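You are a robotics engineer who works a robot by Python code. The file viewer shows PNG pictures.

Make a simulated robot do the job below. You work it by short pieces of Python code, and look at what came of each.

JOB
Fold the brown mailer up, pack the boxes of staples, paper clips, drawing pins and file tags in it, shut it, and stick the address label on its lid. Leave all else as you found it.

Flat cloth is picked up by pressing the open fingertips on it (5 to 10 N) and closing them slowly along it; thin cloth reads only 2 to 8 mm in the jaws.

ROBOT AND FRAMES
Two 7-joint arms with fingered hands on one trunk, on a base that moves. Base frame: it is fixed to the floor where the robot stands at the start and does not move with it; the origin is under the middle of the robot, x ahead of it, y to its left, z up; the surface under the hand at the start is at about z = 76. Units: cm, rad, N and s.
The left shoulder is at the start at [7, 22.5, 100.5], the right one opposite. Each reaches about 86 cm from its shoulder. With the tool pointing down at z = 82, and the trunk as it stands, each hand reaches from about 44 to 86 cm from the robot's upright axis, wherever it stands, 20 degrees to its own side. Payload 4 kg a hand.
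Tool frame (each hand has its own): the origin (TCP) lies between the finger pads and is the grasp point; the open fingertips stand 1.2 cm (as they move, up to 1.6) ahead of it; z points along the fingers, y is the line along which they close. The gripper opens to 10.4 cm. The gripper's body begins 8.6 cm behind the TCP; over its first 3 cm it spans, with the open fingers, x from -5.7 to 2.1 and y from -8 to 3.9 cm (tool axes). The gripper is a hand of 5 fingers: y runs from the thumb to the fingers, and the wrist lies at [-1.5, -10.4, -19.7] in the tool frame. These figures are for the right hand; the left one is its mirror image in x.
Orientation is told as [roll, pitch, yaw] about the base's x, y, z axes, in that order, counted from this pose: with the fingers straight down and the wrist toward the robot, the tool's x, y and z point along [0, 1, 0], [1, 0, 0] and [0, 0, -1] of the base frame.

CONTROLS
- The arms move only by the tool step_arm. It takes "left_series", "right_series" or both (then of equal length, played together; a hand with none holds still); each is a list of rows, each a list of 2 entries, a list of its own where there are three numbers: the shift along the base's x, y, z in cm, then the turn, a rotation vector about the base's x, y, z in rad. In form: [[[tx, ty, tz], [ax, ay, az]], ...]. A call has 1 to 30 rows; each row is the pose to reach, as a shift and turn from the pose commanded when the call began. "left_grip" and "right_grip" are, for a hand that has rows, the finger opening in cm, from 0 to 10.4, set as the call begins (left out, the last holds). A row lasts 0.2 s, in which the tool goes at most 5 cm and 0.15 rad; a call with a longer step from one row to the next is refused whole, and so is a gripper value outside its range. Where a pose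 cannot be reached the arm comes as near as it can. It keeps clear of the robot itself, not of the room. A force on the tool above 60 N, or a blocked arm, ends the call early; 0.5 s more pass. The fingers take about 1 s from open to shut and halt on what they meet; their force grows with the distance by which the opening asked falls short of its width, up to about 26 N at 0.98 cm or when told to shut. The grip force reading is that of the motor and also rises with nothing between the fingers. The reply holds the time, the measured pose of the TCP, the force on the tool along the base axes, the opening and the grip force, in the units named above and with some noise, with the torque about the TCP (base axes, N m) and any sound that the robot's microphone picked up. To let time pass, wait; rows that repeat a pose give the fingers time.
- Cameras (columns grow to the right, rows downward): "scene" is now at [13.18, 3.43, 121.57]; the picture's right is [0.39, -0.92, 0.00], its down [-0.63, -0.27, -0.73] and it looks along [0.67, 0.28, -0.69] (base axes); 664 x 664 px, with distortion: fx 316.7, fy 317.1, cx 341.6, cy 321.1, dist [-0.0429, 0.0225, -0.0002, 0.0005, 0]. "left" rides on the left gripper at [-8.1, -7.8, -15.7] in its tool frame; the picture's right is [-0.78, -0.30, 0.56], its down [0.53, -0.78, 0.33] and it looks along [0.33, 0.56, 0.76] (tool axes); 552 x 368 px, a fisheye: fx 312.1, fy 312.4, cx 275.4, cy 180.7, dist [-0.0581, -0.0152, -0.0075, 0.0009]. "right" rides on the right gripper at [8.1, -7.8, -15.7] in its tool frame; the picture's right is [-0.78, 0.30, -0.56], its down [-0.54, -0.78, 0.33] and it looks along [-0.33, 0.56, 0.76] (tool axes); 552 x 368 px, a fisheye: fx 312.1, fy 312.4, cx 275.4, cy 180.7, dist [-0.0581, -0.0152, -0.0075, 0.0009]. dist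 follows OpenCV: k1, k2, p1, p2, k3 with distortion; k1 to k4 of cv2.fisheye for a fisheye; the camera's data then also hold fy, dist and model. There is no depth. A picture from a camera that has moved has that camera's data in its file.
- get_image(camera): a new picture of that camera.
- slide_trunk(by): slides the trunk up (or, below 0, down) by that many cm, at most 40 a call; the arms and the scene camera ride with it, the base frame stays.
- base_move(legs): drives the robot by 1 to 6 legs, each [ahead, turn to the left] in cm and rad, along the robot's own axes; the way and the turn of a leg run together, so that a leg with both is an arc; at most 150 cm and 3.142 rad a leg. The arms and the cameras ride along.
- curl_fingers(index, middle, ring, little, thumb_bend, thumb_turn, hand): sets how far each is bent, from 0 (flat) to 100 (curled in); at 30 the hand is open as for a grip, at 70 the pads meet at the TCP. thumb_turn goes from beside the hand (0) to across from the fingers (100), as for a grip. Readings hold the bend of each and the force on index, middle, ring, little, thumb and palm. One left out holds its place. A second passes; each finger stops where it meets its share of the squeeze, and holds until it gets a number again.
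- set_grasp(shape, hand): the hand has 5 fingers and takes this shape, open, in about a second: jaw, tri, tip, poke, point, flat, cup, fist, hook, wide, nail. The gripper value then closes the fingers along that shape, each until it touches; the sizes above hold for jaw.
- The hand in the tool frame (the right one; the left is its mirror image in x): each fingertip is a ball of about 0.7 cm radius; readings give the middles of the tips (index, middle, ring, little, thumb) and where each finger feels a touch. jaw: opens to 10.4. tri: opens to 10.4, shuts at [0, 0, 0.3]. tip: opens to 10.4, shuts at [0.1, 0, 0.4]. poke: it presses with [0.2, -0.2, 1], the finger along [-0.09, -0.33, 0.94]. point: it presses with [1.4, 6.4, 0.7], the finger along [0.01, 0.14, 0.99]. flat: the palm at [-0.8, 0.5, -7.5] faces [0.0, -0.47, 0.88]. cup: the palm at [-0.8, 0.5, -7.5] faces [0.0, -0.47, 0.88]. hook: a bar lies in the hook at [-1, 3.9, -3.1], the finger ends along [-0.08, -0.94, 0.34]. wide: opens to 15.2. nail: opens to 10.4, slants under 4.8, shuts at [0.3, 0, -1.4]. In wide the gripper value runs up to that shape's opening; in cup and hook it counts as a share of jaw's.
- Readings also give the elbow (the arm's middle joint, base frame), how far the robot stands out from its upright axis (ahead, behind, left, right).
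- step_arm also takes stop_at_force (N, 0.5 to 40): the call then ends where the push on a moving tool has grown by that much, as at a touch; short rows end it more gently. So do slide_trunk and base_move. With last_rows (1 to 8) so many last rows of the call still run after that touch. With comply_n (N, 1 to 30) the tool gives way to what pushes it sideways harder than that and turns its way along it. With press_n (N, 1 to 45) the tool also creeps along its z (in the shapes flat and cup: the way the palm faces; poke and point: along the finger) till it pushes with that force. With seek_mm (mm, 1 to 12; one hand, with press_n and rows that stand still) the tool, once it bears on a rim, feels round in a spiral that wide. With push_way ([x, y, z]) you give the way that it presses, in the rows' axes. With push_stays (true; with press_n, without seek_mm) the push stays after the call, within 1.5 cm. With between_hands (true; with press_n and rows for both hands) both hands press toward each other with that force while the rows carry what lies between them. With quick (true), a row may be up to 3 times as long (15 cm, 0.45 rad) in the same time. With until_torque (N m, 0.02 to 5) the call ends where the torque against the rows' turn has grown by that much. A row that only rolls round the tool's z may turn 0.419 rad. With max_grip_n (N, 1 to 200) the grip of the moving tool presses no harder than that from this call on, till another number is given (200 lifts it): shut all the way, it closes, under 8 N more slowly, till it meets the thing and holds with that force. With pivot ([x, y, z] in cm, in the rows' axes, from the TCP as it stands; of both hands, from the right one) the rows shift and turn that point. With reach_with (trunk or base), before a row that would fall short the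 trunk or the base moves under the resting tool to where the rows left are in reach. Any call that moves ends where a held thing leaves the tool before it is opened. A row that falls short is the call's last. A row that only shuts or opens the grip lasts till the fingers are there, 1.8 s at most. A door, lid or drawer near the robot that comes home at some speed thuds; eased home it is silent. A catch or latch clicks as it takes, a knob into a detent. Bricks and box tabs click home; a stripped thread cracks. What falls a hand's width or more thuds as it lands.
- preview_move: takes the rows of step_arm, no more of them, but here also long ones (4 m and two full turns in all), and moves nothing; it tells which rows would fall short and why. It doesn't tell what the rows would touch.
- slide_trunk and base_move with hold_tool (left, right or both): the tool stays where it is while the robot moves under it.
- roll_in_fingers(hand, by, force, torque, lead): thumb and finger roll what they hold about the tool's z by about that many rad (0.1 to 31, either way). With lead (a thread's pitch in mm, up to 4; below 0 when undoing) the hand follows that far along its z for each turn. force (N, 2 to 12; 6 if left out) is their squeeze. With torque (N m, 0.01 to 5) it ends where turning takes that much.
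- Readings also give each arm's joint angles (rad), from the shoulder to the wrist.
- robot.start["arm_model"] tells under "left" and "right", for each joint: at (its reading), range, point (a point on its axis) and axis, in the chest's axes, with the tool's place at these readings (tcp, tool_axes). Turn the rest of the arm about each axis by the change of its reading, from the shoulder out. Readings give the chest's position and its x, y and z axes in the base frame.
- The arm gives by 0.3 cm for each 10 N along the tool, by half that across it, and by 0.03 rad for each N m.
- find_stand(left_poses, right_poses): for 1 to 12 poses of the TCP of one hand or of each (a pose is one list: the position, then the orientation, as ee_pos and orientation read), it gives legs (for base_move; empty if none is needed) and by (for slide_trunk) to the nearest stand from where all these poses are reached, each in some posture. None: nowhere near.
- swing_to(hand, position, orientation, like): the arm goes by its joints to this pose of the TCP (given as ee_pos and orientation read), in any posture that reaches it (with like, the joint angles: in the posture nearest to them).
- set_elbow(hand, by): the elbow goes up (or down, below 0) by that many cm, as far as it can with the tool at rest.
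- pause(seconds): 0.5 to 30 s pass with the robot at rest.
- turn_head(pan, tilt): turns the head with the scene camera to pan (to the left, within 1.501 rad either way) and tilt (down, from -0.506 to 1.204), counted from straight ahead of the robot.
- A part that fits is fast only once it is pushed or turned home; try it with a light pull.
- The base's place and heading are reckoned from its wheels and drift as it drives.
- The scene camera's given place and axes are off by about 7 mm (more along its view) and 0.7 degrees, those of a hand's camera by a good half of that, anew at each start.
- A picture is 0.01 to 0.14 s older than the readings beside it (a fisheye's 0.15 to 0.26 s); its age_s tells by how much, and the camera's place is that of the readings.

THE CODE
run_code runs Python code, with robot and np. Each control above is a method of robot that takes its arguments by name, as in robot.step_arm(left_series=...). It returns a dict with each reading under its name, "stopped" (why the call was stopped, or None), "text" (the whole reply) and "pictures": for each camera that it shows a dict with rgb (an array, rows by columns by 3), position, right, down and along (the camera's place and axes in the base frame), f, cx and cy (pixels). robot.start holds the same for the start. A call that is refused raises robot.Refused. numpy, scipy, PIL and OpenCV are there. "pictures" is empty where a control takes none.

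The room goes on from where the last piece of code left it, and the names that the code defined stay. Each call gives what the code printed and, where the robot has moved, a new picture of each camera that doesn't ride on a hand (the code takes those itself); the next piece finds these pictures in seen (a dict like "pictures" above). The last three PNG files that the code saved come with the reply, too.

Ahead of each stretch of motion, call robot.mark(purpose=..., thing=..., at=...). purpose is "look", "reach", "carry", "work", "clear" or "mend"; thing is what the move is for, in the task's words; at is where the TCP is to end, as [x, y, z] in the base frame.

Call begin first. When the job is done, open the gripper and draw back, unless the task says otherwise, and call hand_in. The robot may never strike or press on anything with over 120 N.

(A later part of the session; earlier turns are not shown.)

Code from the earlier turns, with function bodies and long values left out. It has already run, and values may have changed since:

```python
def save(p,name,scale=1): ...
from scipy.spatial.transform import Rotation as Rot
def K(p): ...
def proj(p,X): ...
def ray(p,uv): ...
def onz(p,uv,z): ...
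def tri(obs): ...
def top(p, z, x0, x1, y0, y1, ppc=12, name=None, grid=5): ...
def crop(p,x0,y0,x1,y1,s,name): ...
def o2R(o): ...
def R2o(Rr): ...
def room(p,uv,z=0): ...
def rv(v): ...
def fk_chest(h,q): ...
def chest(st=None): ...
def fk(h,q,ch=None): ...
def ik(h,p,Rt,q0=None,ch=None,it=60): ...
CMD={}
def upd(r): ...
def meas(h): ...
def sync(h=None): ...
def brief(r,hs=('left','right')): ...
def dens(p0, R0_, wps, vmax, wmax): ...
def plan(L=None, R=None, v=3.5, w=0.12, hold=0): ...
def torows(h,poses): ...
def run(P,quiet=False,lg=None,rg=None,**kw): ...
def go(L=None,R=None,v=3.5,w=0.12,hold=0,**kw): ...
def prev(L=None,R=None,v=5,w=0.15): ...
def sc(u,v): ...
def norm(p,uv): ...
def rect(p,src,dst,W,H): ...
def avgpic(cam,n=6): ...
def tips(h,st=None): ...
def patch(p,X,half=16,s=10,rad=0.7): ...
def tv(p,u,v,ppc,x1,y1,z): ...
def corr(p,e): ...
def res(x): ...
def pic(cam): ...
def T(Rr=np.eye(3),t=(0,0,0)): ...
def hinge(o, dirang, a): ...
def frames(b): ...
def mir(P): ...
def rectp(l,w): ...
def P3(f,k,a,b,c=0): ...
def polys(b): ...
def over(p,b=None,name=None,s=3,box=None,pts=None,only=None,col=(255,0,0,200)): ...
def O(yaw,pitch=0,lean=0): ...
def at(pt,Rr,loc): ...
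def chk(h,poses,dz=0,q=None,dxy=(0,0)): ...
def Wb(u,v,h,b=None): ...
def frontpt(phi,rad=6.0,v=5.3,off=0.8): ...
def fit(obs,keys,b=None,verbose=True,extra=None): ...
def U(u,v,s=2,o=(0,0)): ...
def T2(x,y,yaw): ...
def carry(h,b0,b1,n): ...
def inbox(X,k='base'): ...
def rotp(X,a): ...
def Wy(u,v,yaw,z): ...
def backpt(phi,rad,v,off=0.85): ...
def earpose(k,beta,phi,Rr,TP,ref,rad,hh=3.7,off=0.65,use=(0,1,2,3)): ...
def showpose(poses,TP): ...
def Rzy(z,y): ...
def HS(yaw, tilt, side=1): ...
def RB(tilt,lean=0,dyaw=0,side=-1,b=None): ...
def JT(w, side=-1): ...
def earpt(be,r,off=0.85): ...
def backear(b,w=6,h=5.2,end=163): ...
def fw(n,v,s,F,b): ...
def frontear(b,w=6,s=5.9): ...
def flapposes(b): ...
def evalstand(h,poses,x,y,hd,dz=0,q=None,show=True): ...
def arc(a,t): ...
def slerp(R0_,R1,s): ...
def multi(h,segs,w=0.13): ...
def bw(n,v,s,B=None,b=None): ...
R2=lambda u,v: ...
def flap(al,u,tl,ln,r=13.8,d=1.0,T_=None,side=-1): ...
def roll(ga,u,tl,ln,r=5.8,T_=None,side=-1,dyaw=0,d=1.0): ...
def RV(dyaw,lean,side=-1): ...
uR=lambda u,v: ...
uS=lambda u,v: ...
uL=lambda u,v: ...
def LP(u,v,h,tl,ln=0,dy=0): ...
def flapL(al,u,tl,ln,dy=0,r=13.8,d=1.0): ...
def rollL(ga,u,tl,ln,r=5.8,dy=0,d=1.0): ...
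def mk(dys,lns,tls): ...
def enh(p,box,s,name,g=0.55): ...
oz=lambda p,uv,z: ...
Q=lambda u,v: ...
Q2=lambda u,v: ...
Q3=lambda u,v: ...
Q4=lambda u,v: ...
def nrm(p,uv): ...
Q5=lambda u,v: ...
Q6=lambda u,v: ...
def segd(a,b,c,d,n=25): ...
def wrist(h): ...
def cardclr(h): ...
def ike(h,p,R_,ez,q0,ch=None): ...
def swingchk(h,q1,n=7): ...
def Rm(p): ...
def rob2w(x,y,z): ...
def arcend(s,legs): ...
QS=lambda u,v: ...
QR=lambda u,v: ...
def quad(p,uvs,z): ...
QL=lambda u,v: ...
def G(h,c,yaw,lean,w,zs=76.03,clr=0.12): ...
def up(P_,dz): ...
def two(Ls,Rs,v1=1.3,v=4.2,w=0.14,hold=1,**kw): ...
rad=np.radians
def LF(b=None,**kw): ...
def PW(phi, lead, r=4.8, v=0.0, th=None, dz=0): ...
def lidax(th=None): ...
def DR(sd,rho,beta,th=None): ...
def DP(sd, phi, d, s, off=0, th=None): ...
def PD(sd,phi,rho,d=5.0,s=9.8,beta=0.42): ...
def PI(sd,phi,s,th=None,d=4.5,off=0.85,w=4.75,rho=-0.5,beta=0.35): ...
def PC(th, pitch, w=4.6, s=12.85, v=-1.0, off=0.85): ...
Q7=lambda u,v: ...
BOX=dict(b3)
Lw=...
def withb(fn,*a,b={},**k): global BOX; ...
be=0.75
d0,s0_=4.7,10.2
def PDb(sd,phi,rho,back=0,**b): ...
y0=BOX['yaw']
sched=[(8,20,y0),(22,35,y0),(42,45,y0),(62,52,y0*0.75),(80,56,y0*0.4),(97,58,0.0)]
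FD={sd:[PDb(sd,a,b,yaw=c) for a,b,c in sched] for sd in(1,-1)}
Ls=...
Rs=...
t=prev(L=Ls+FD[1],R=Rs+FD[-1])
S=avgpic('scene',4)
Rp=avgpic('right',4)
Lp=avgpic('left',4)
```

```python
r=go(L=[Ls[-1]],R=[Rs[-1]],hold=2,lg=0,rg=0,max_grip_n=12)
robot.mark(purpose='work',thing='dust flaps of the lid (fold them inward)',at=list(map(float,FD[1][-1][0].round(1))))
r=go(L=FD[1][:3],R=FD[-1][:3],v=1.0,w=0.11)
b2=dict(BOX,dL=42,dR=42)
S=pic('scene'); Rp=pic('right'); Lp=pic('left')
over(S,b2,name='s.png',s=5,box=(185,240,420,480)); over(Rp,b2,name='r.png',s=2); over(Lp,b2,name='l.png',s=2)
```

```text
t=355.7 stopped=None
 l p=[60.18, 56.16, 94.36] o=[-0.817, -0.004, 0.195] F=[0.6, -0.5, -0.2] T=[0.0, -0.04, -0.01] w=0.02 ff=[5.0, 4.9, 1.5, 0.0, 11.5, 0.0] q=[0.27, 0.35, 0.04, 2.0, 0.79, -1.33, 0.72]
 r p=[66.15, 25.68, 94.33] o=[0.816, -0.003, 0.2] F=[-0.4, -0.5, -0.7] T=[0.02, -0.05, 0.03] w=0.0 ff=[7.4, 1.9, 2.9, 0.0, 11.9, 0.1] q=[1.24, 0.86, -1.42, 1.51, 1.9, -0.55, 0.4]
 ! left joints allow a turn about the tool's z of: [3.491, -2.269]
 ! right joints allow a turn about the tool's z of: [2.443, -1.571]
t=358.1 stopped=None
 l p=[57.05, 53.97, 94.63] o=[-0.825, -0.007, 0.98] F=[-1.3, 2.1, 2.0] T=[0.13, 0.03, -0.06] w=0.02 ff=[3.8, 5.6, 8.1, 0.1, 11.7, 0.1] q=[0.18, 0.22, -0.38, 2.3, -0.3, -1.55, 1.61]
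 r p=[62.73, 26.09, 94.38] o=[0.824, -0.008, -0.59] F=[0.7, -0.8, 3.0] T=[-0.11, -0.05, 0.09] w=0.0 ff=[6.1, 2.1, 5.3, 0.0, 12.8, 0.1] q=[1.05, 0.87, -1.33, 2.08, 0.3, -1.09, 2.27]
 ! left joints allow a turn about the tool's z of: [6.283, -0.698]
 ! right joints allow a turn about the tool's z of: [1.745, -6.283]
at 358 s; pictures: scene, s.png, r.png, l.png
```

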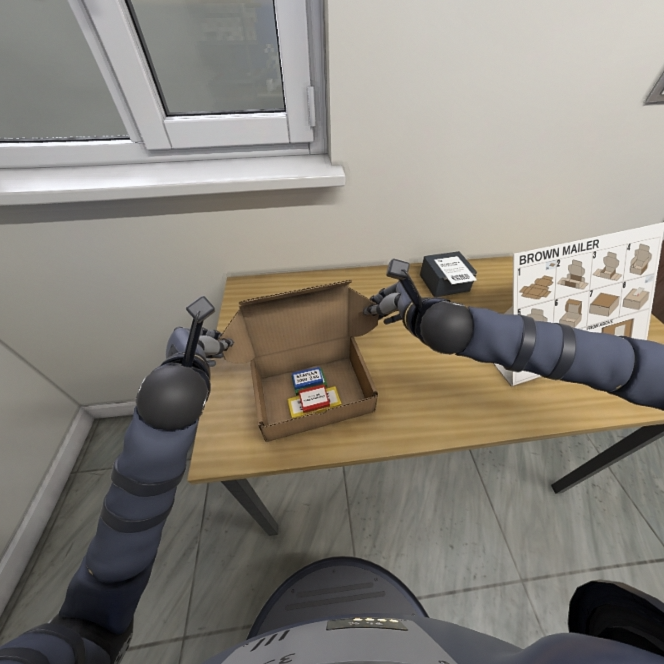

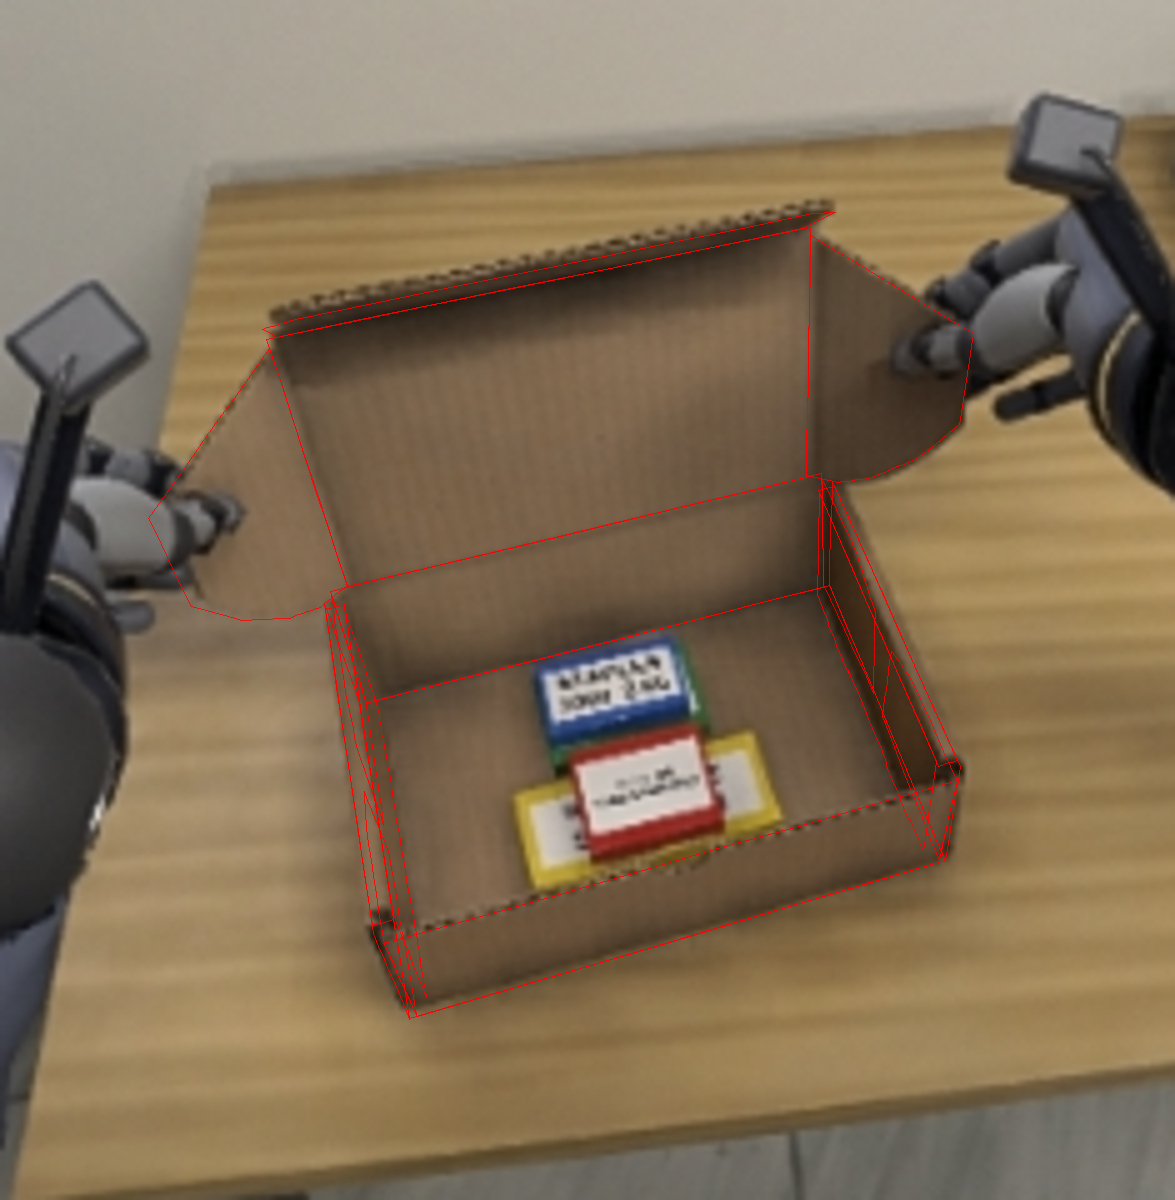

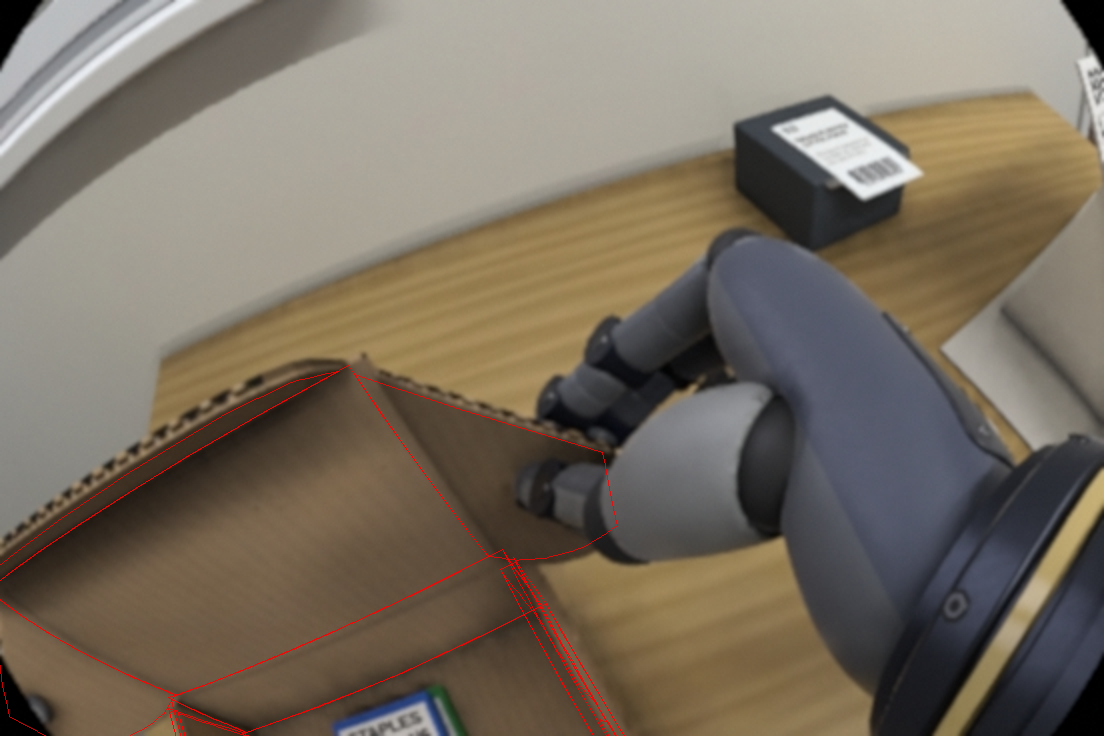

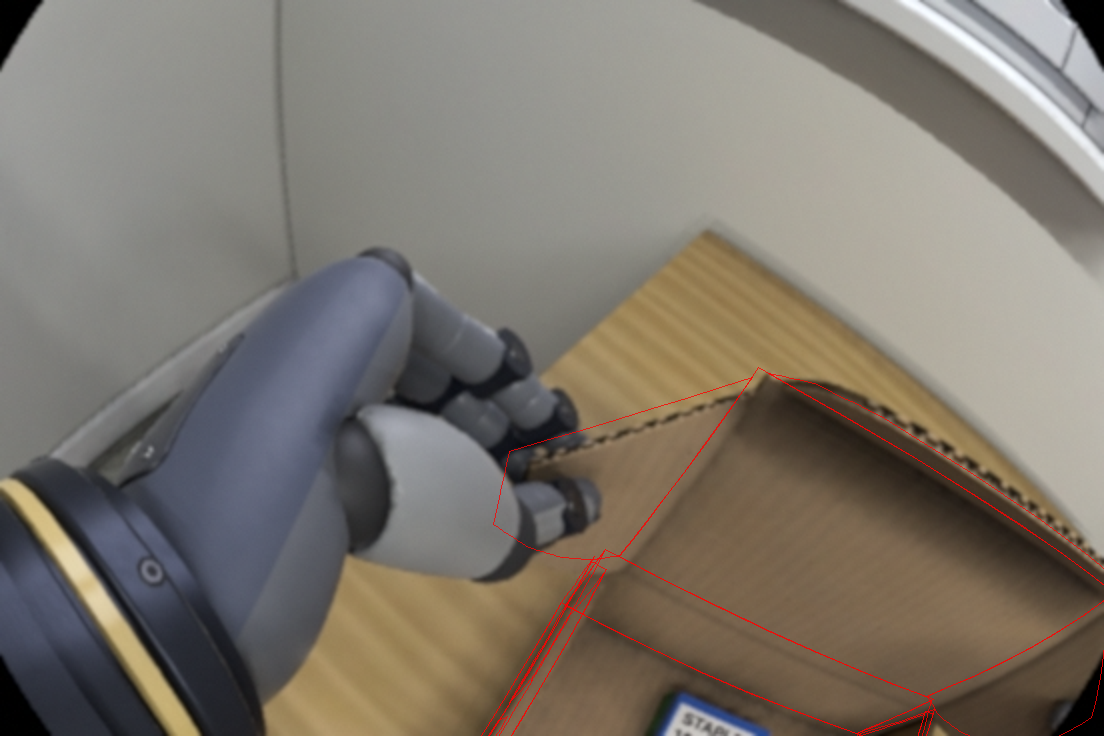

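```python
RpG=avgpic('right',8)
La=[up(p,0.15) for p in FD[1][3:]]; Ra=[up(p,0.2) for p in FD[-1][3:]]
r=go(L=La,R=Ra,v=0.9,w=0.1,max_grip_n=8,hold=1)
b2=dict(BOX,dL=97,dR=97,yaw=0)
S=avgpic('scene',4); Rp=avgpic('right',4); Lp=avgpic('left',4)
over(S,b2,name='s.png',s=5,box=(185,240,420,480)); over(Rp,b2,name='r.png',s=2.5); over(Lp,b2,name='l.png',s=2.5)
```

```text
t=360.4 stopped=None
 l p=[58.37, 49.57, 94.69] o=[-0.823, -0.007, 1.033] F=[-0.9, 9.0, 3.2] T=[0.18, 0.01, 0.38] w=0.02 ff=[13.8, 8.5, 0.1, 0.0, 12.6, 0.1] q=[0.31, 0.19, -0.58, 2.2, -0.41, -1.66, 1.78]
 r p=[58.69, 28.68, 94.6] o=[0.828, -0.012, -1.024] F=[-0.8, -7.8, 0.9] T=[-0.05, -0.05, -0.29] w=0.0 ff=[14.6, 1.5, 0.0, 0.0, 8.4, 0.1] q=[1.01, 0.58, -1.36, 2.16, 0.09, -1.8, 2.59]
 ! left joints allow a turn about the tool's z of: [6.283, -0.698]
 ! right joints allow a turn about the tool's z of: [0.698, -2.269]
at 360 s; pictures: scene, s.png, r.png, l.png
```

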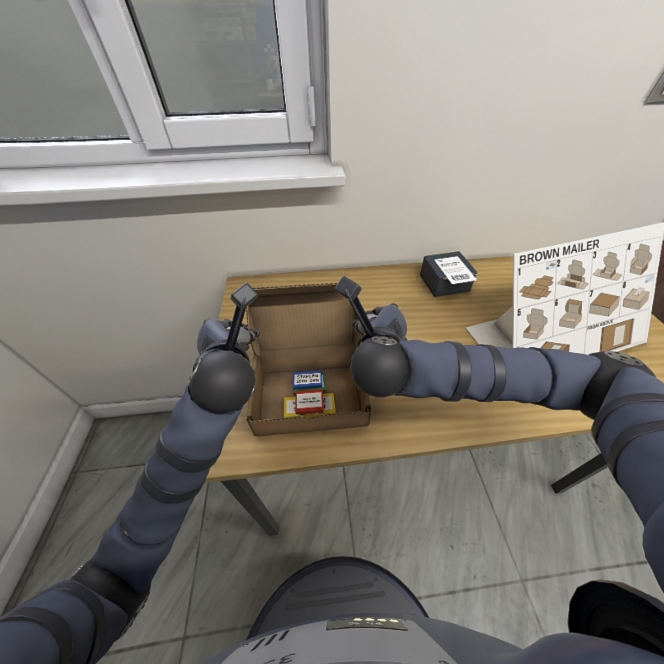

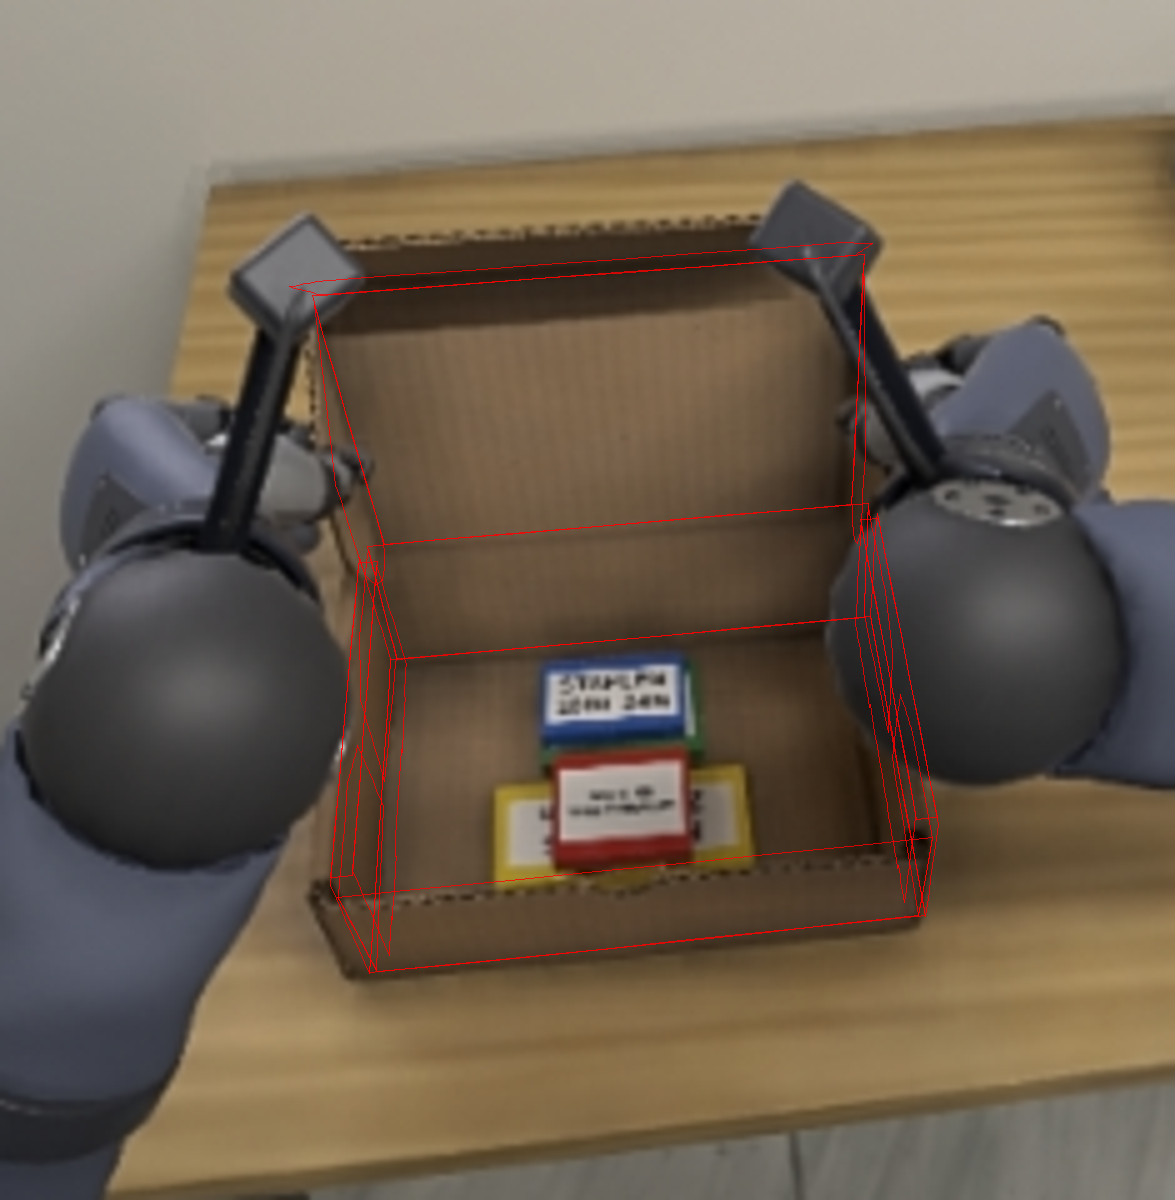

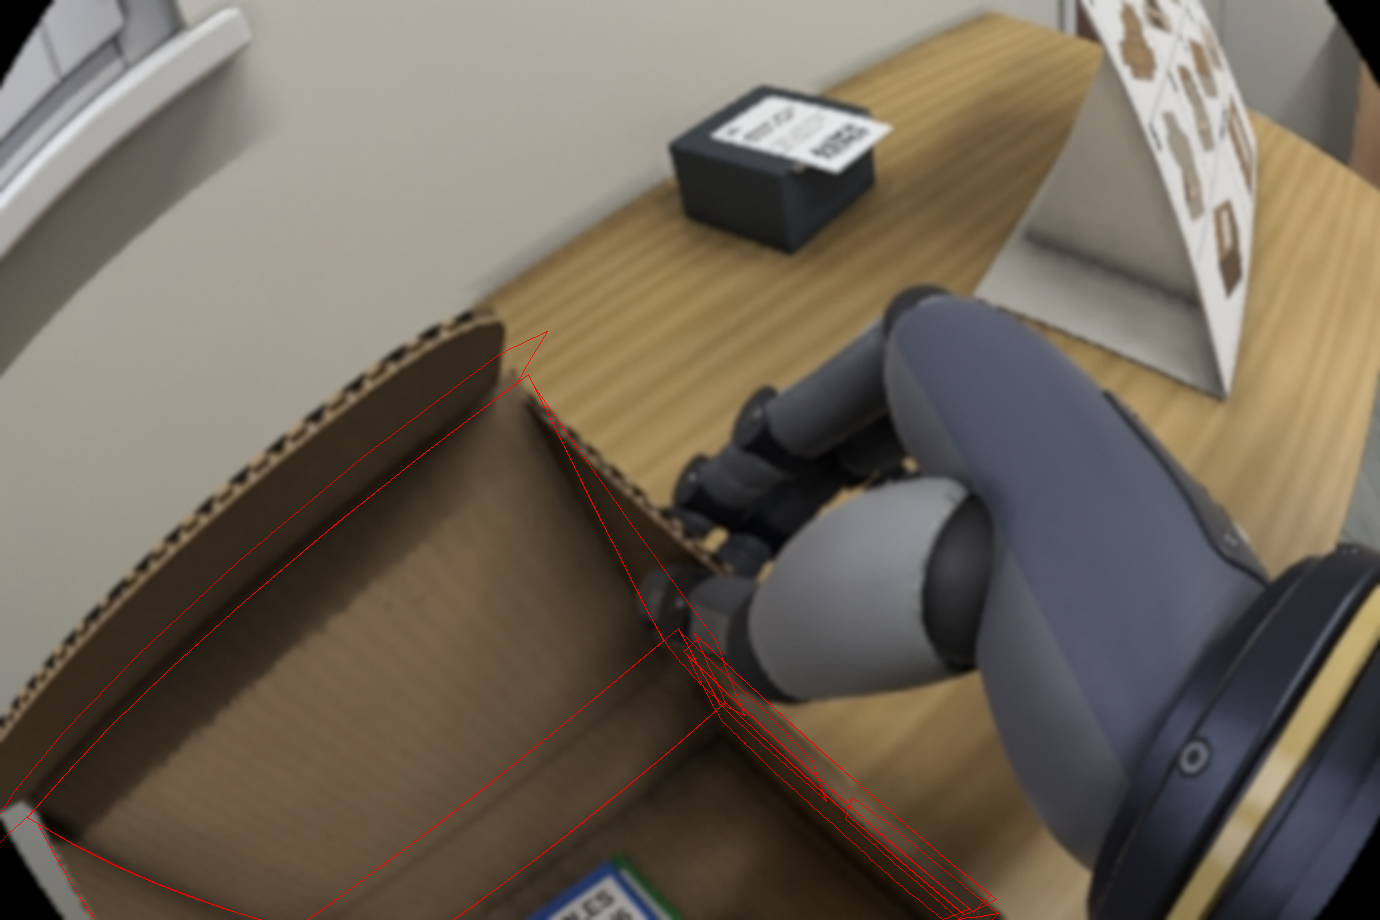

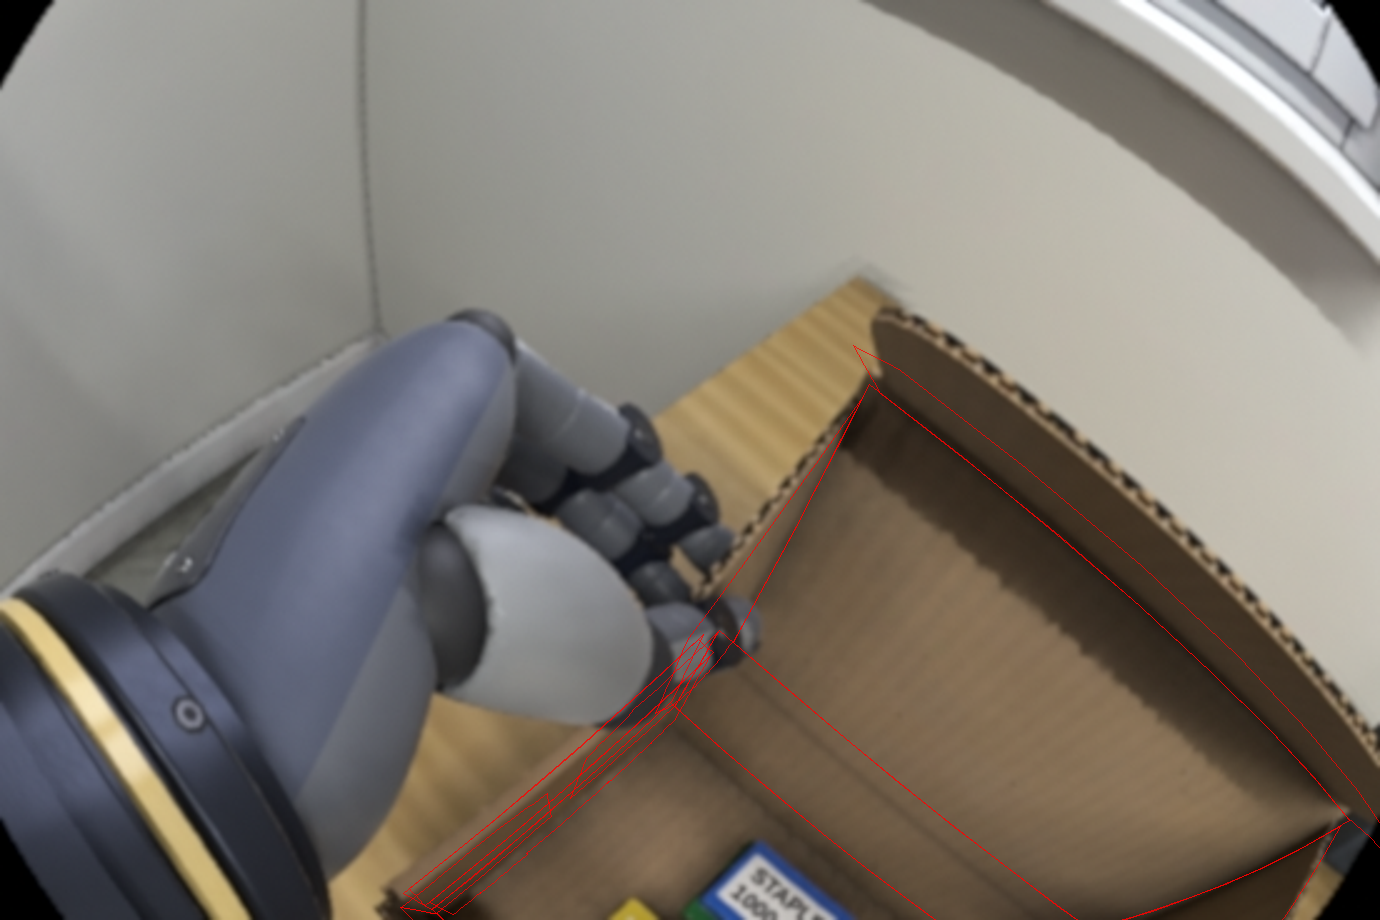

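```python
RpH=Rp
obs=[(S,'Ftl',Q7(318,905)),(S,'Ftr',Q7(922,858)),(S,'fl',Q7(352,977)),(S,'fr',Q7(915,925)),
     (Rp,'lr',R2(512,375)),(Lp,'ll',R2(872,381)),(Lp,'lr',R2(1345,810)),(Rp,'ll',R2(30,806)),(Rp,('dR',7.0,11.9),R2(728,572)),(Lp,('dL',7.0,-11.9),R2(697,592)),
     (Rp,('tuck',5.6,-10),R2(503,322)),(Lp,('tuck',5.6,10),R2(873,322))]
b3=fit(obs,['x','y','yaw','lid','tuck','dL','dR'],b=dict(BOX,dL=85,dR=85,yaw=0,tuck=36)); BOX=dict(b3)
f=frames(BOX)
def inpanel(k,X): return (np.linalg.inv(frames(BOX)[k])@np.c_[np.atleast_2d(X),np.ones(len(np.atleast_2d(X)))].T).T[:,:3].round(2)
print(inpanel('dL',tips('left'))); print(inpanel('dR',tips('right')))
over(S,name='s.png',s=5,box=(185,240,420,480)); over(Rp,name='r.png',s=2); over(Lp,name='l.png',s=2)
```

```text
{'x': 54.524, 'y': 39.5, 'yaw': -0.011, 'lid': 0.069, 'tuck': 48.366, 'dL': 95.921, 'dR': 84.054} res [1.1 0.6 1.6 1.4 3.  6.3 4.  3.5 4.3 0.8 1.5 4.4]
[[  4.43 -10.54  -0.56]
 [  5.63  -9.22  -0.88]
 [  7.1   -8.32  -1.16]
 [  8.41  -7.76  -2.58]
 [  5.88 -10.2    0.78]]
[[ 3.8  10.38 -0.56]
 [ 5.1   9.23 -0.63]
 [ 6.37  8.2  -0.91]
 [ 8.1   7.71 -1.72]
 [ 4.98 10.15  0.8 ]]
at 360 s; pictures: s.png, r.png, l.png
```

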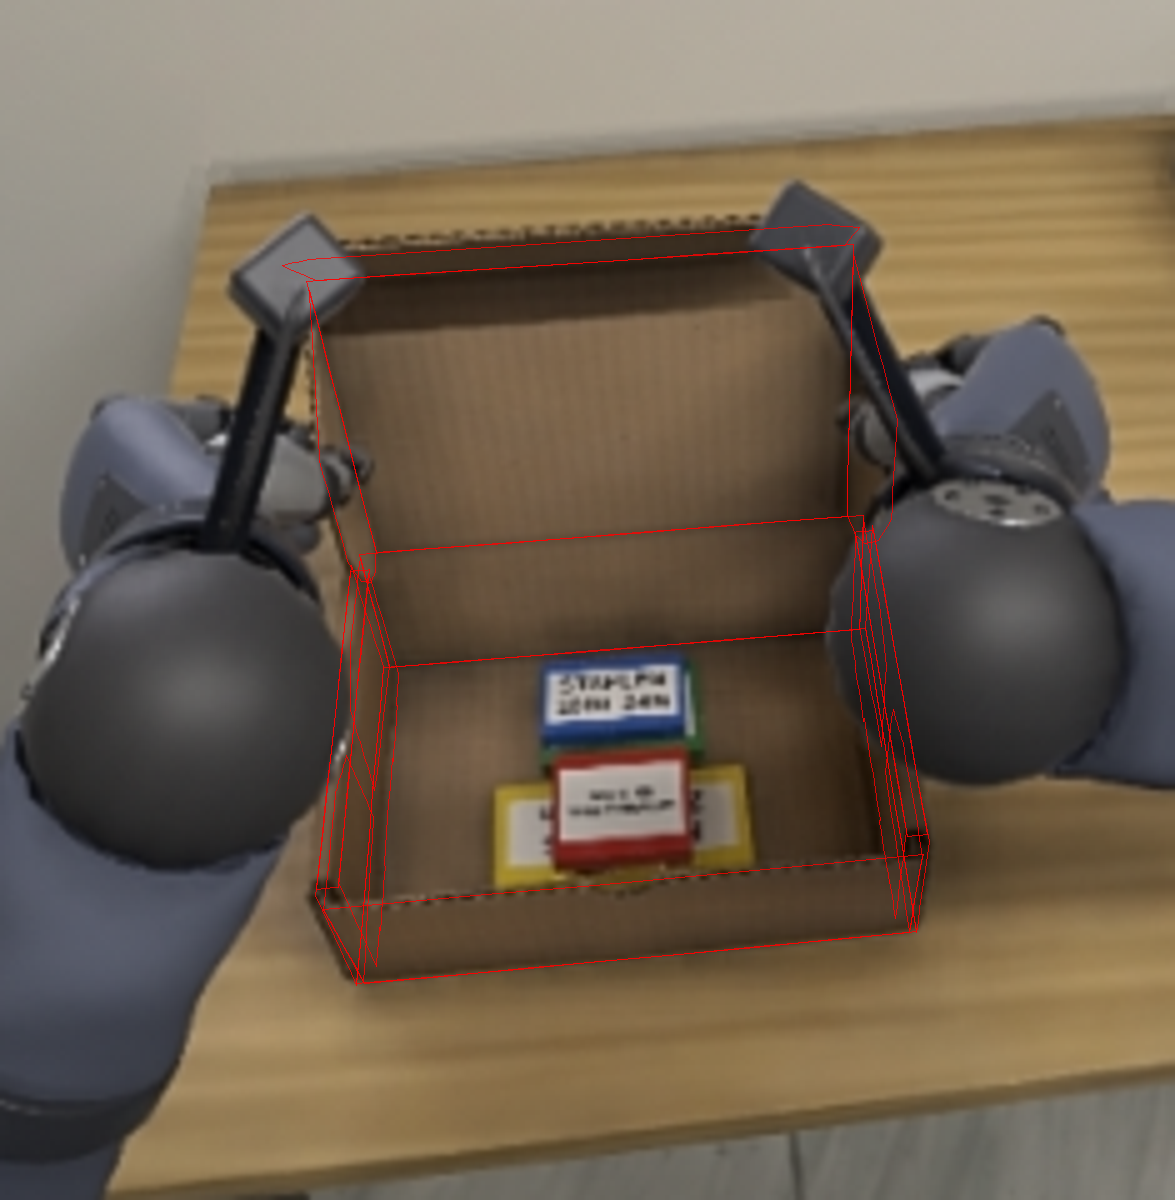

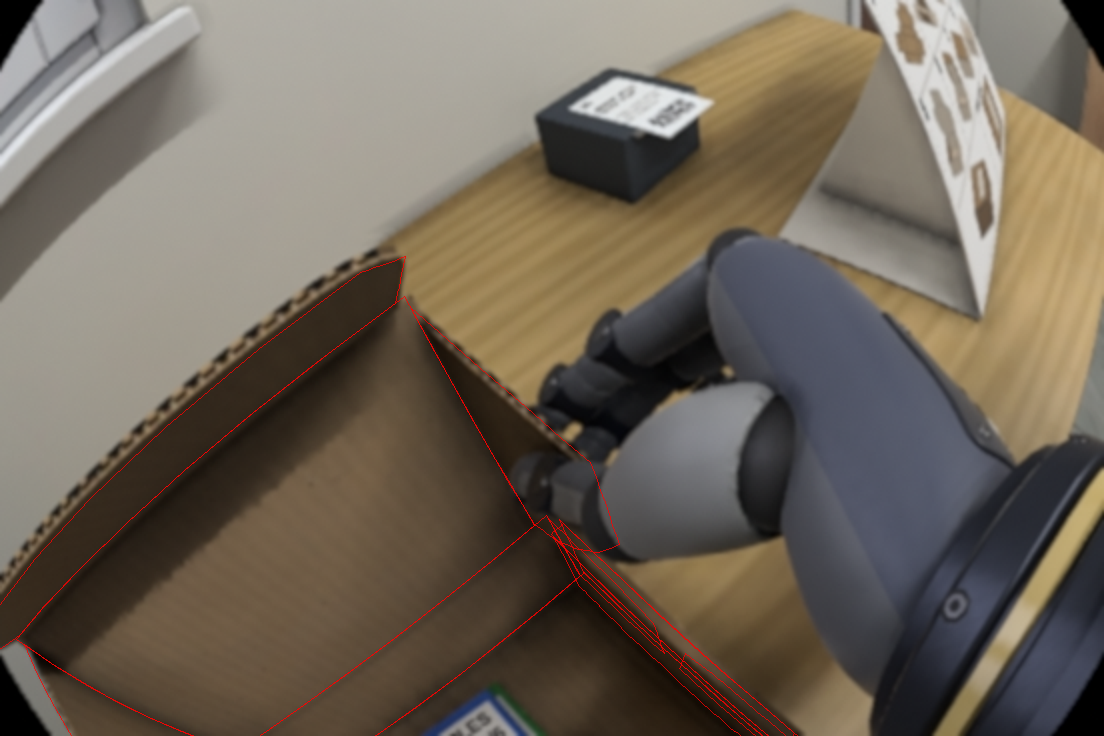

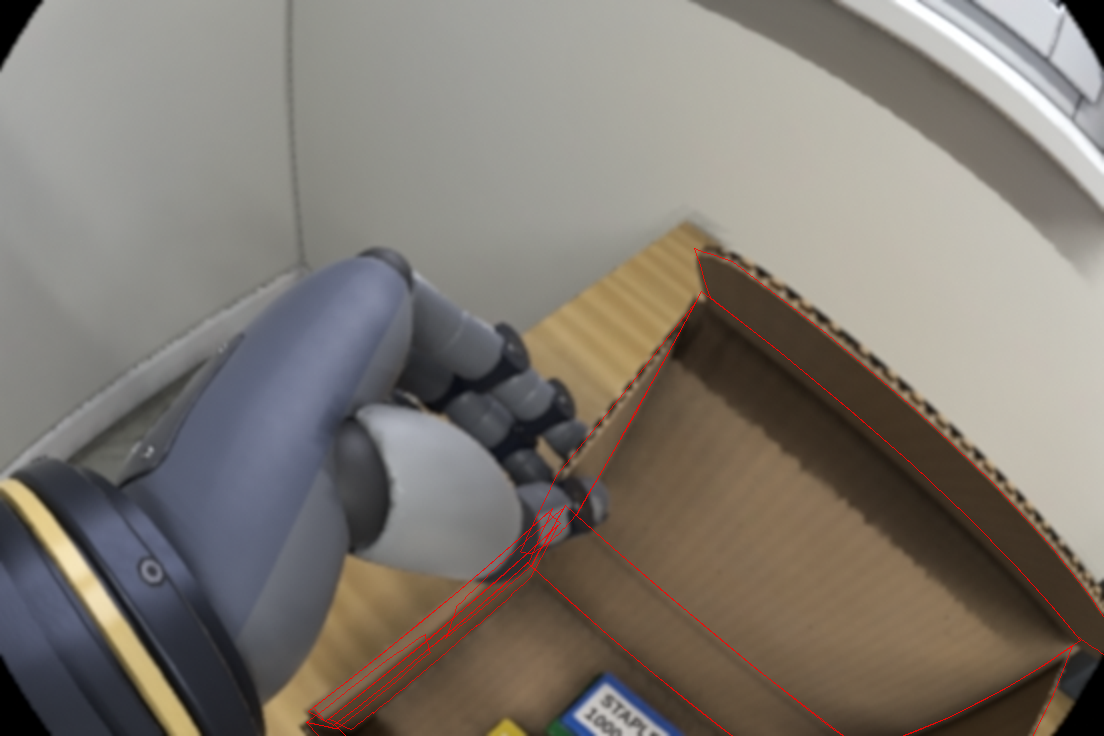

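```python
def PX(sd,phi,d,s,rho,w=8.0,th=None,beta=0.72,thr=None,off=0.78):
    th=BOX['lid'] if th is None else th
    R_=DR(sd,rad(rho),beta,th=(5.3 if thr is None else thr)); return at(DP(sd,phi,d,s,off,th),R_,JT(w,sd)[0])
def path(sd):
    d1=4.3 if sd==1 else 3.9; p1=96 if sd==1 else 88
    a=[PX(sd,p1+(98-p1)*k/5,d1+(3.8-d1)*k/5,10.5,rho,w,beta=0.75) for k,(w,rho) in enumerate([(0.8,54),(2.5,48),(4.6,42),(6.6,36),(8,30)],1)]
    return a+[PX(sd,100,3.3,10.5,-3),PX(sd,101,3.3,10.4,-5,th=16,thr=10)]
La,Ra=path(1),path(-1)
Lb,Rb=[[PX(sd,102,3.3,10.35,-6,th=t_,thr=5+0.3*t_) for t_ in(30,45,56,66)] for sd in(1,-1)]
showpose(Ra[-3:]+Rb[-1:],JT(8)); chk('right',Ra[4:]+Rb); t=prev(L=La+Lb,R=Ra+Rb)
if 'short' not in t:
    robot.mark(purpose='work',thing='lid of the mailer (lower it with the dust flaps held in)',at=list(map(float,Lb[-1][0].round(1))))
    P_=plan(La,Ra,v=1.6,w=0.125); print(len(P_['left']))
    r=run(P_,lg=8,rg=8,max_grip_n=200)
    b2=dict(BOX,dL=101,dR=101,lid=16)
    S=avgpic('scene',4); Rp=avgpic('right',4); Lp=avgpic('left',4)
    over(S,b2,name='s.png',s=5,box=(185,240,420,480)); over(Rp,b2,name='r.png',s=2.5); over(Lp,b2,name='l.png',s=2.5)
```

```text
[[5.5, -10.7, 18.5], [4.9, -11.8, 17.2], [4.3, -12.9, 16.3], [3.2, -14.9, 16.3], [-2.8, -6.4, 18.0]]
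[[6.0, -10.6, 18.4], [6.0, -11.8, 17.2], [6.2, -13.1, 16.2], [6.3, -15.4, 16.2], [-3.3, -11.6, 18.0]]
[[3.1, -10.6, 17.3], [3.4, -11.8, 16.0], [3.6, -13.0, 15.1], [3.8, -15.3, 15.0], [-6.1, -11.8, 16.0]]
[[-2.3, -10.5, 9.8], [-1.7, -11.7, 8.6], [-1.2, -13.0, 7.8], [-0.9, -15.2, 7.8], [-10.8, -11.9, 6.2]]
r [55.5 30.5 94.5] err 0.0 0.00 q [ 0.52  0.65 -0.83  2.29  0.15 -1.34  1.91] margin 0.23 elb [26. -3. 95.] wr [ 39.  23. 107.]
r [55.8 27.9 94.5] err 0.0 0.00 q [ 0.64  0.95 -0.82  2.05  1.06 -0.71  1.14] margin 0.46 elb [ 25. -11. 102.] wr [ 46.  12. 106.]
r [53.  27.8 92.9] err 0.0 0.00 q [ 0.52  1.01 -0.8   2.13  0.96 -0.6   1.12] margin 0.39 elb [ 22. -12. 102.] wr [ 43.  11. 104.]
r [50.9 27.8 91. ] err 0.0 0.00 q [ 0.38  1.02 -0.77  2.17  0.84 -0.5   1.11] margin 0.35 elb [ 19. -12. 101.] wr [ 40.  11. 101.]
r [49.2 27.8 88.5] err 0.0 0.00 q [ 0.21  1.   -0.71  2.18  0.67 -0.39  1.11] margin 0.34 elb [ 17. -12. 100.] wr [38. 11. 98.]
r [48.3 27.8 86.3] err 0.0 0.00 q [ 0.1   0.97 -0.67  2.15  0.57 -0.31  1.07] margin 0.36 elb [ 15. -11.  98.] wr [36. 11. 95.]
r [47.9 27.8 84.3] err 0.0 0.00 q [ 0.03  0.93 -0.66  2.11  0.5  -0.23  1.03] margin 0.41 elb [ 13. -10.  97.] wr [35. 11. 93.]
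every row is in reach
left fingertips at the last pose, as now bent (base frame): [[48.9, 50.4, 84.7], [48.9, 51.6, 83.4], [48.8, 53.1, 82.5], [49.4, 54.9, 82.2], [47.2, 51.0, 83.9]]
right fingertips at the last pose, as now bent (base frame): [[48.9, 28.7, 84.6], [48.9, 27.5, 83.5], [48.9, 26.1, 82.6], [49.2, 24.1, 82.2], [47.4, 28.1, 84.0]]
12
t=363.3 stopped=None
 l p=[53.17, 51.19, 93.06] o=[-0.841, -0.084, -0.096] F=[-0.8, 2.3, 0.8] T=[-0.02, -0.02, 0.08] w=7.85 ff=[1.5, 0.1, 0.0, 0.0, 0.1, 0.0] q=[0.22, 0.85, -0.35, 2.1, 1.16, -0.81, 0.75]
 r p=[52.68, 27.86, 92.97] o=[0.837, -0.089, 0.075] F=[-0.4, -2.2, 1.1] T=[0.04, -0.06, -0.1] w=7.89 ff=[1.9, 0.0, 0.0, 0.0, 0.1, 0.0] q=[1.13, 1.14, -1.55, 2.14, 0.63, -0.35, 1.66]
 ! left joints allow a turn about the tool's z of: [3.491, -2.269]
 ! right joints allow a turn about the tool's z of: [2.967, -6.283]
at 363 s; pictures: scene, s.png, r.png, l.png
```

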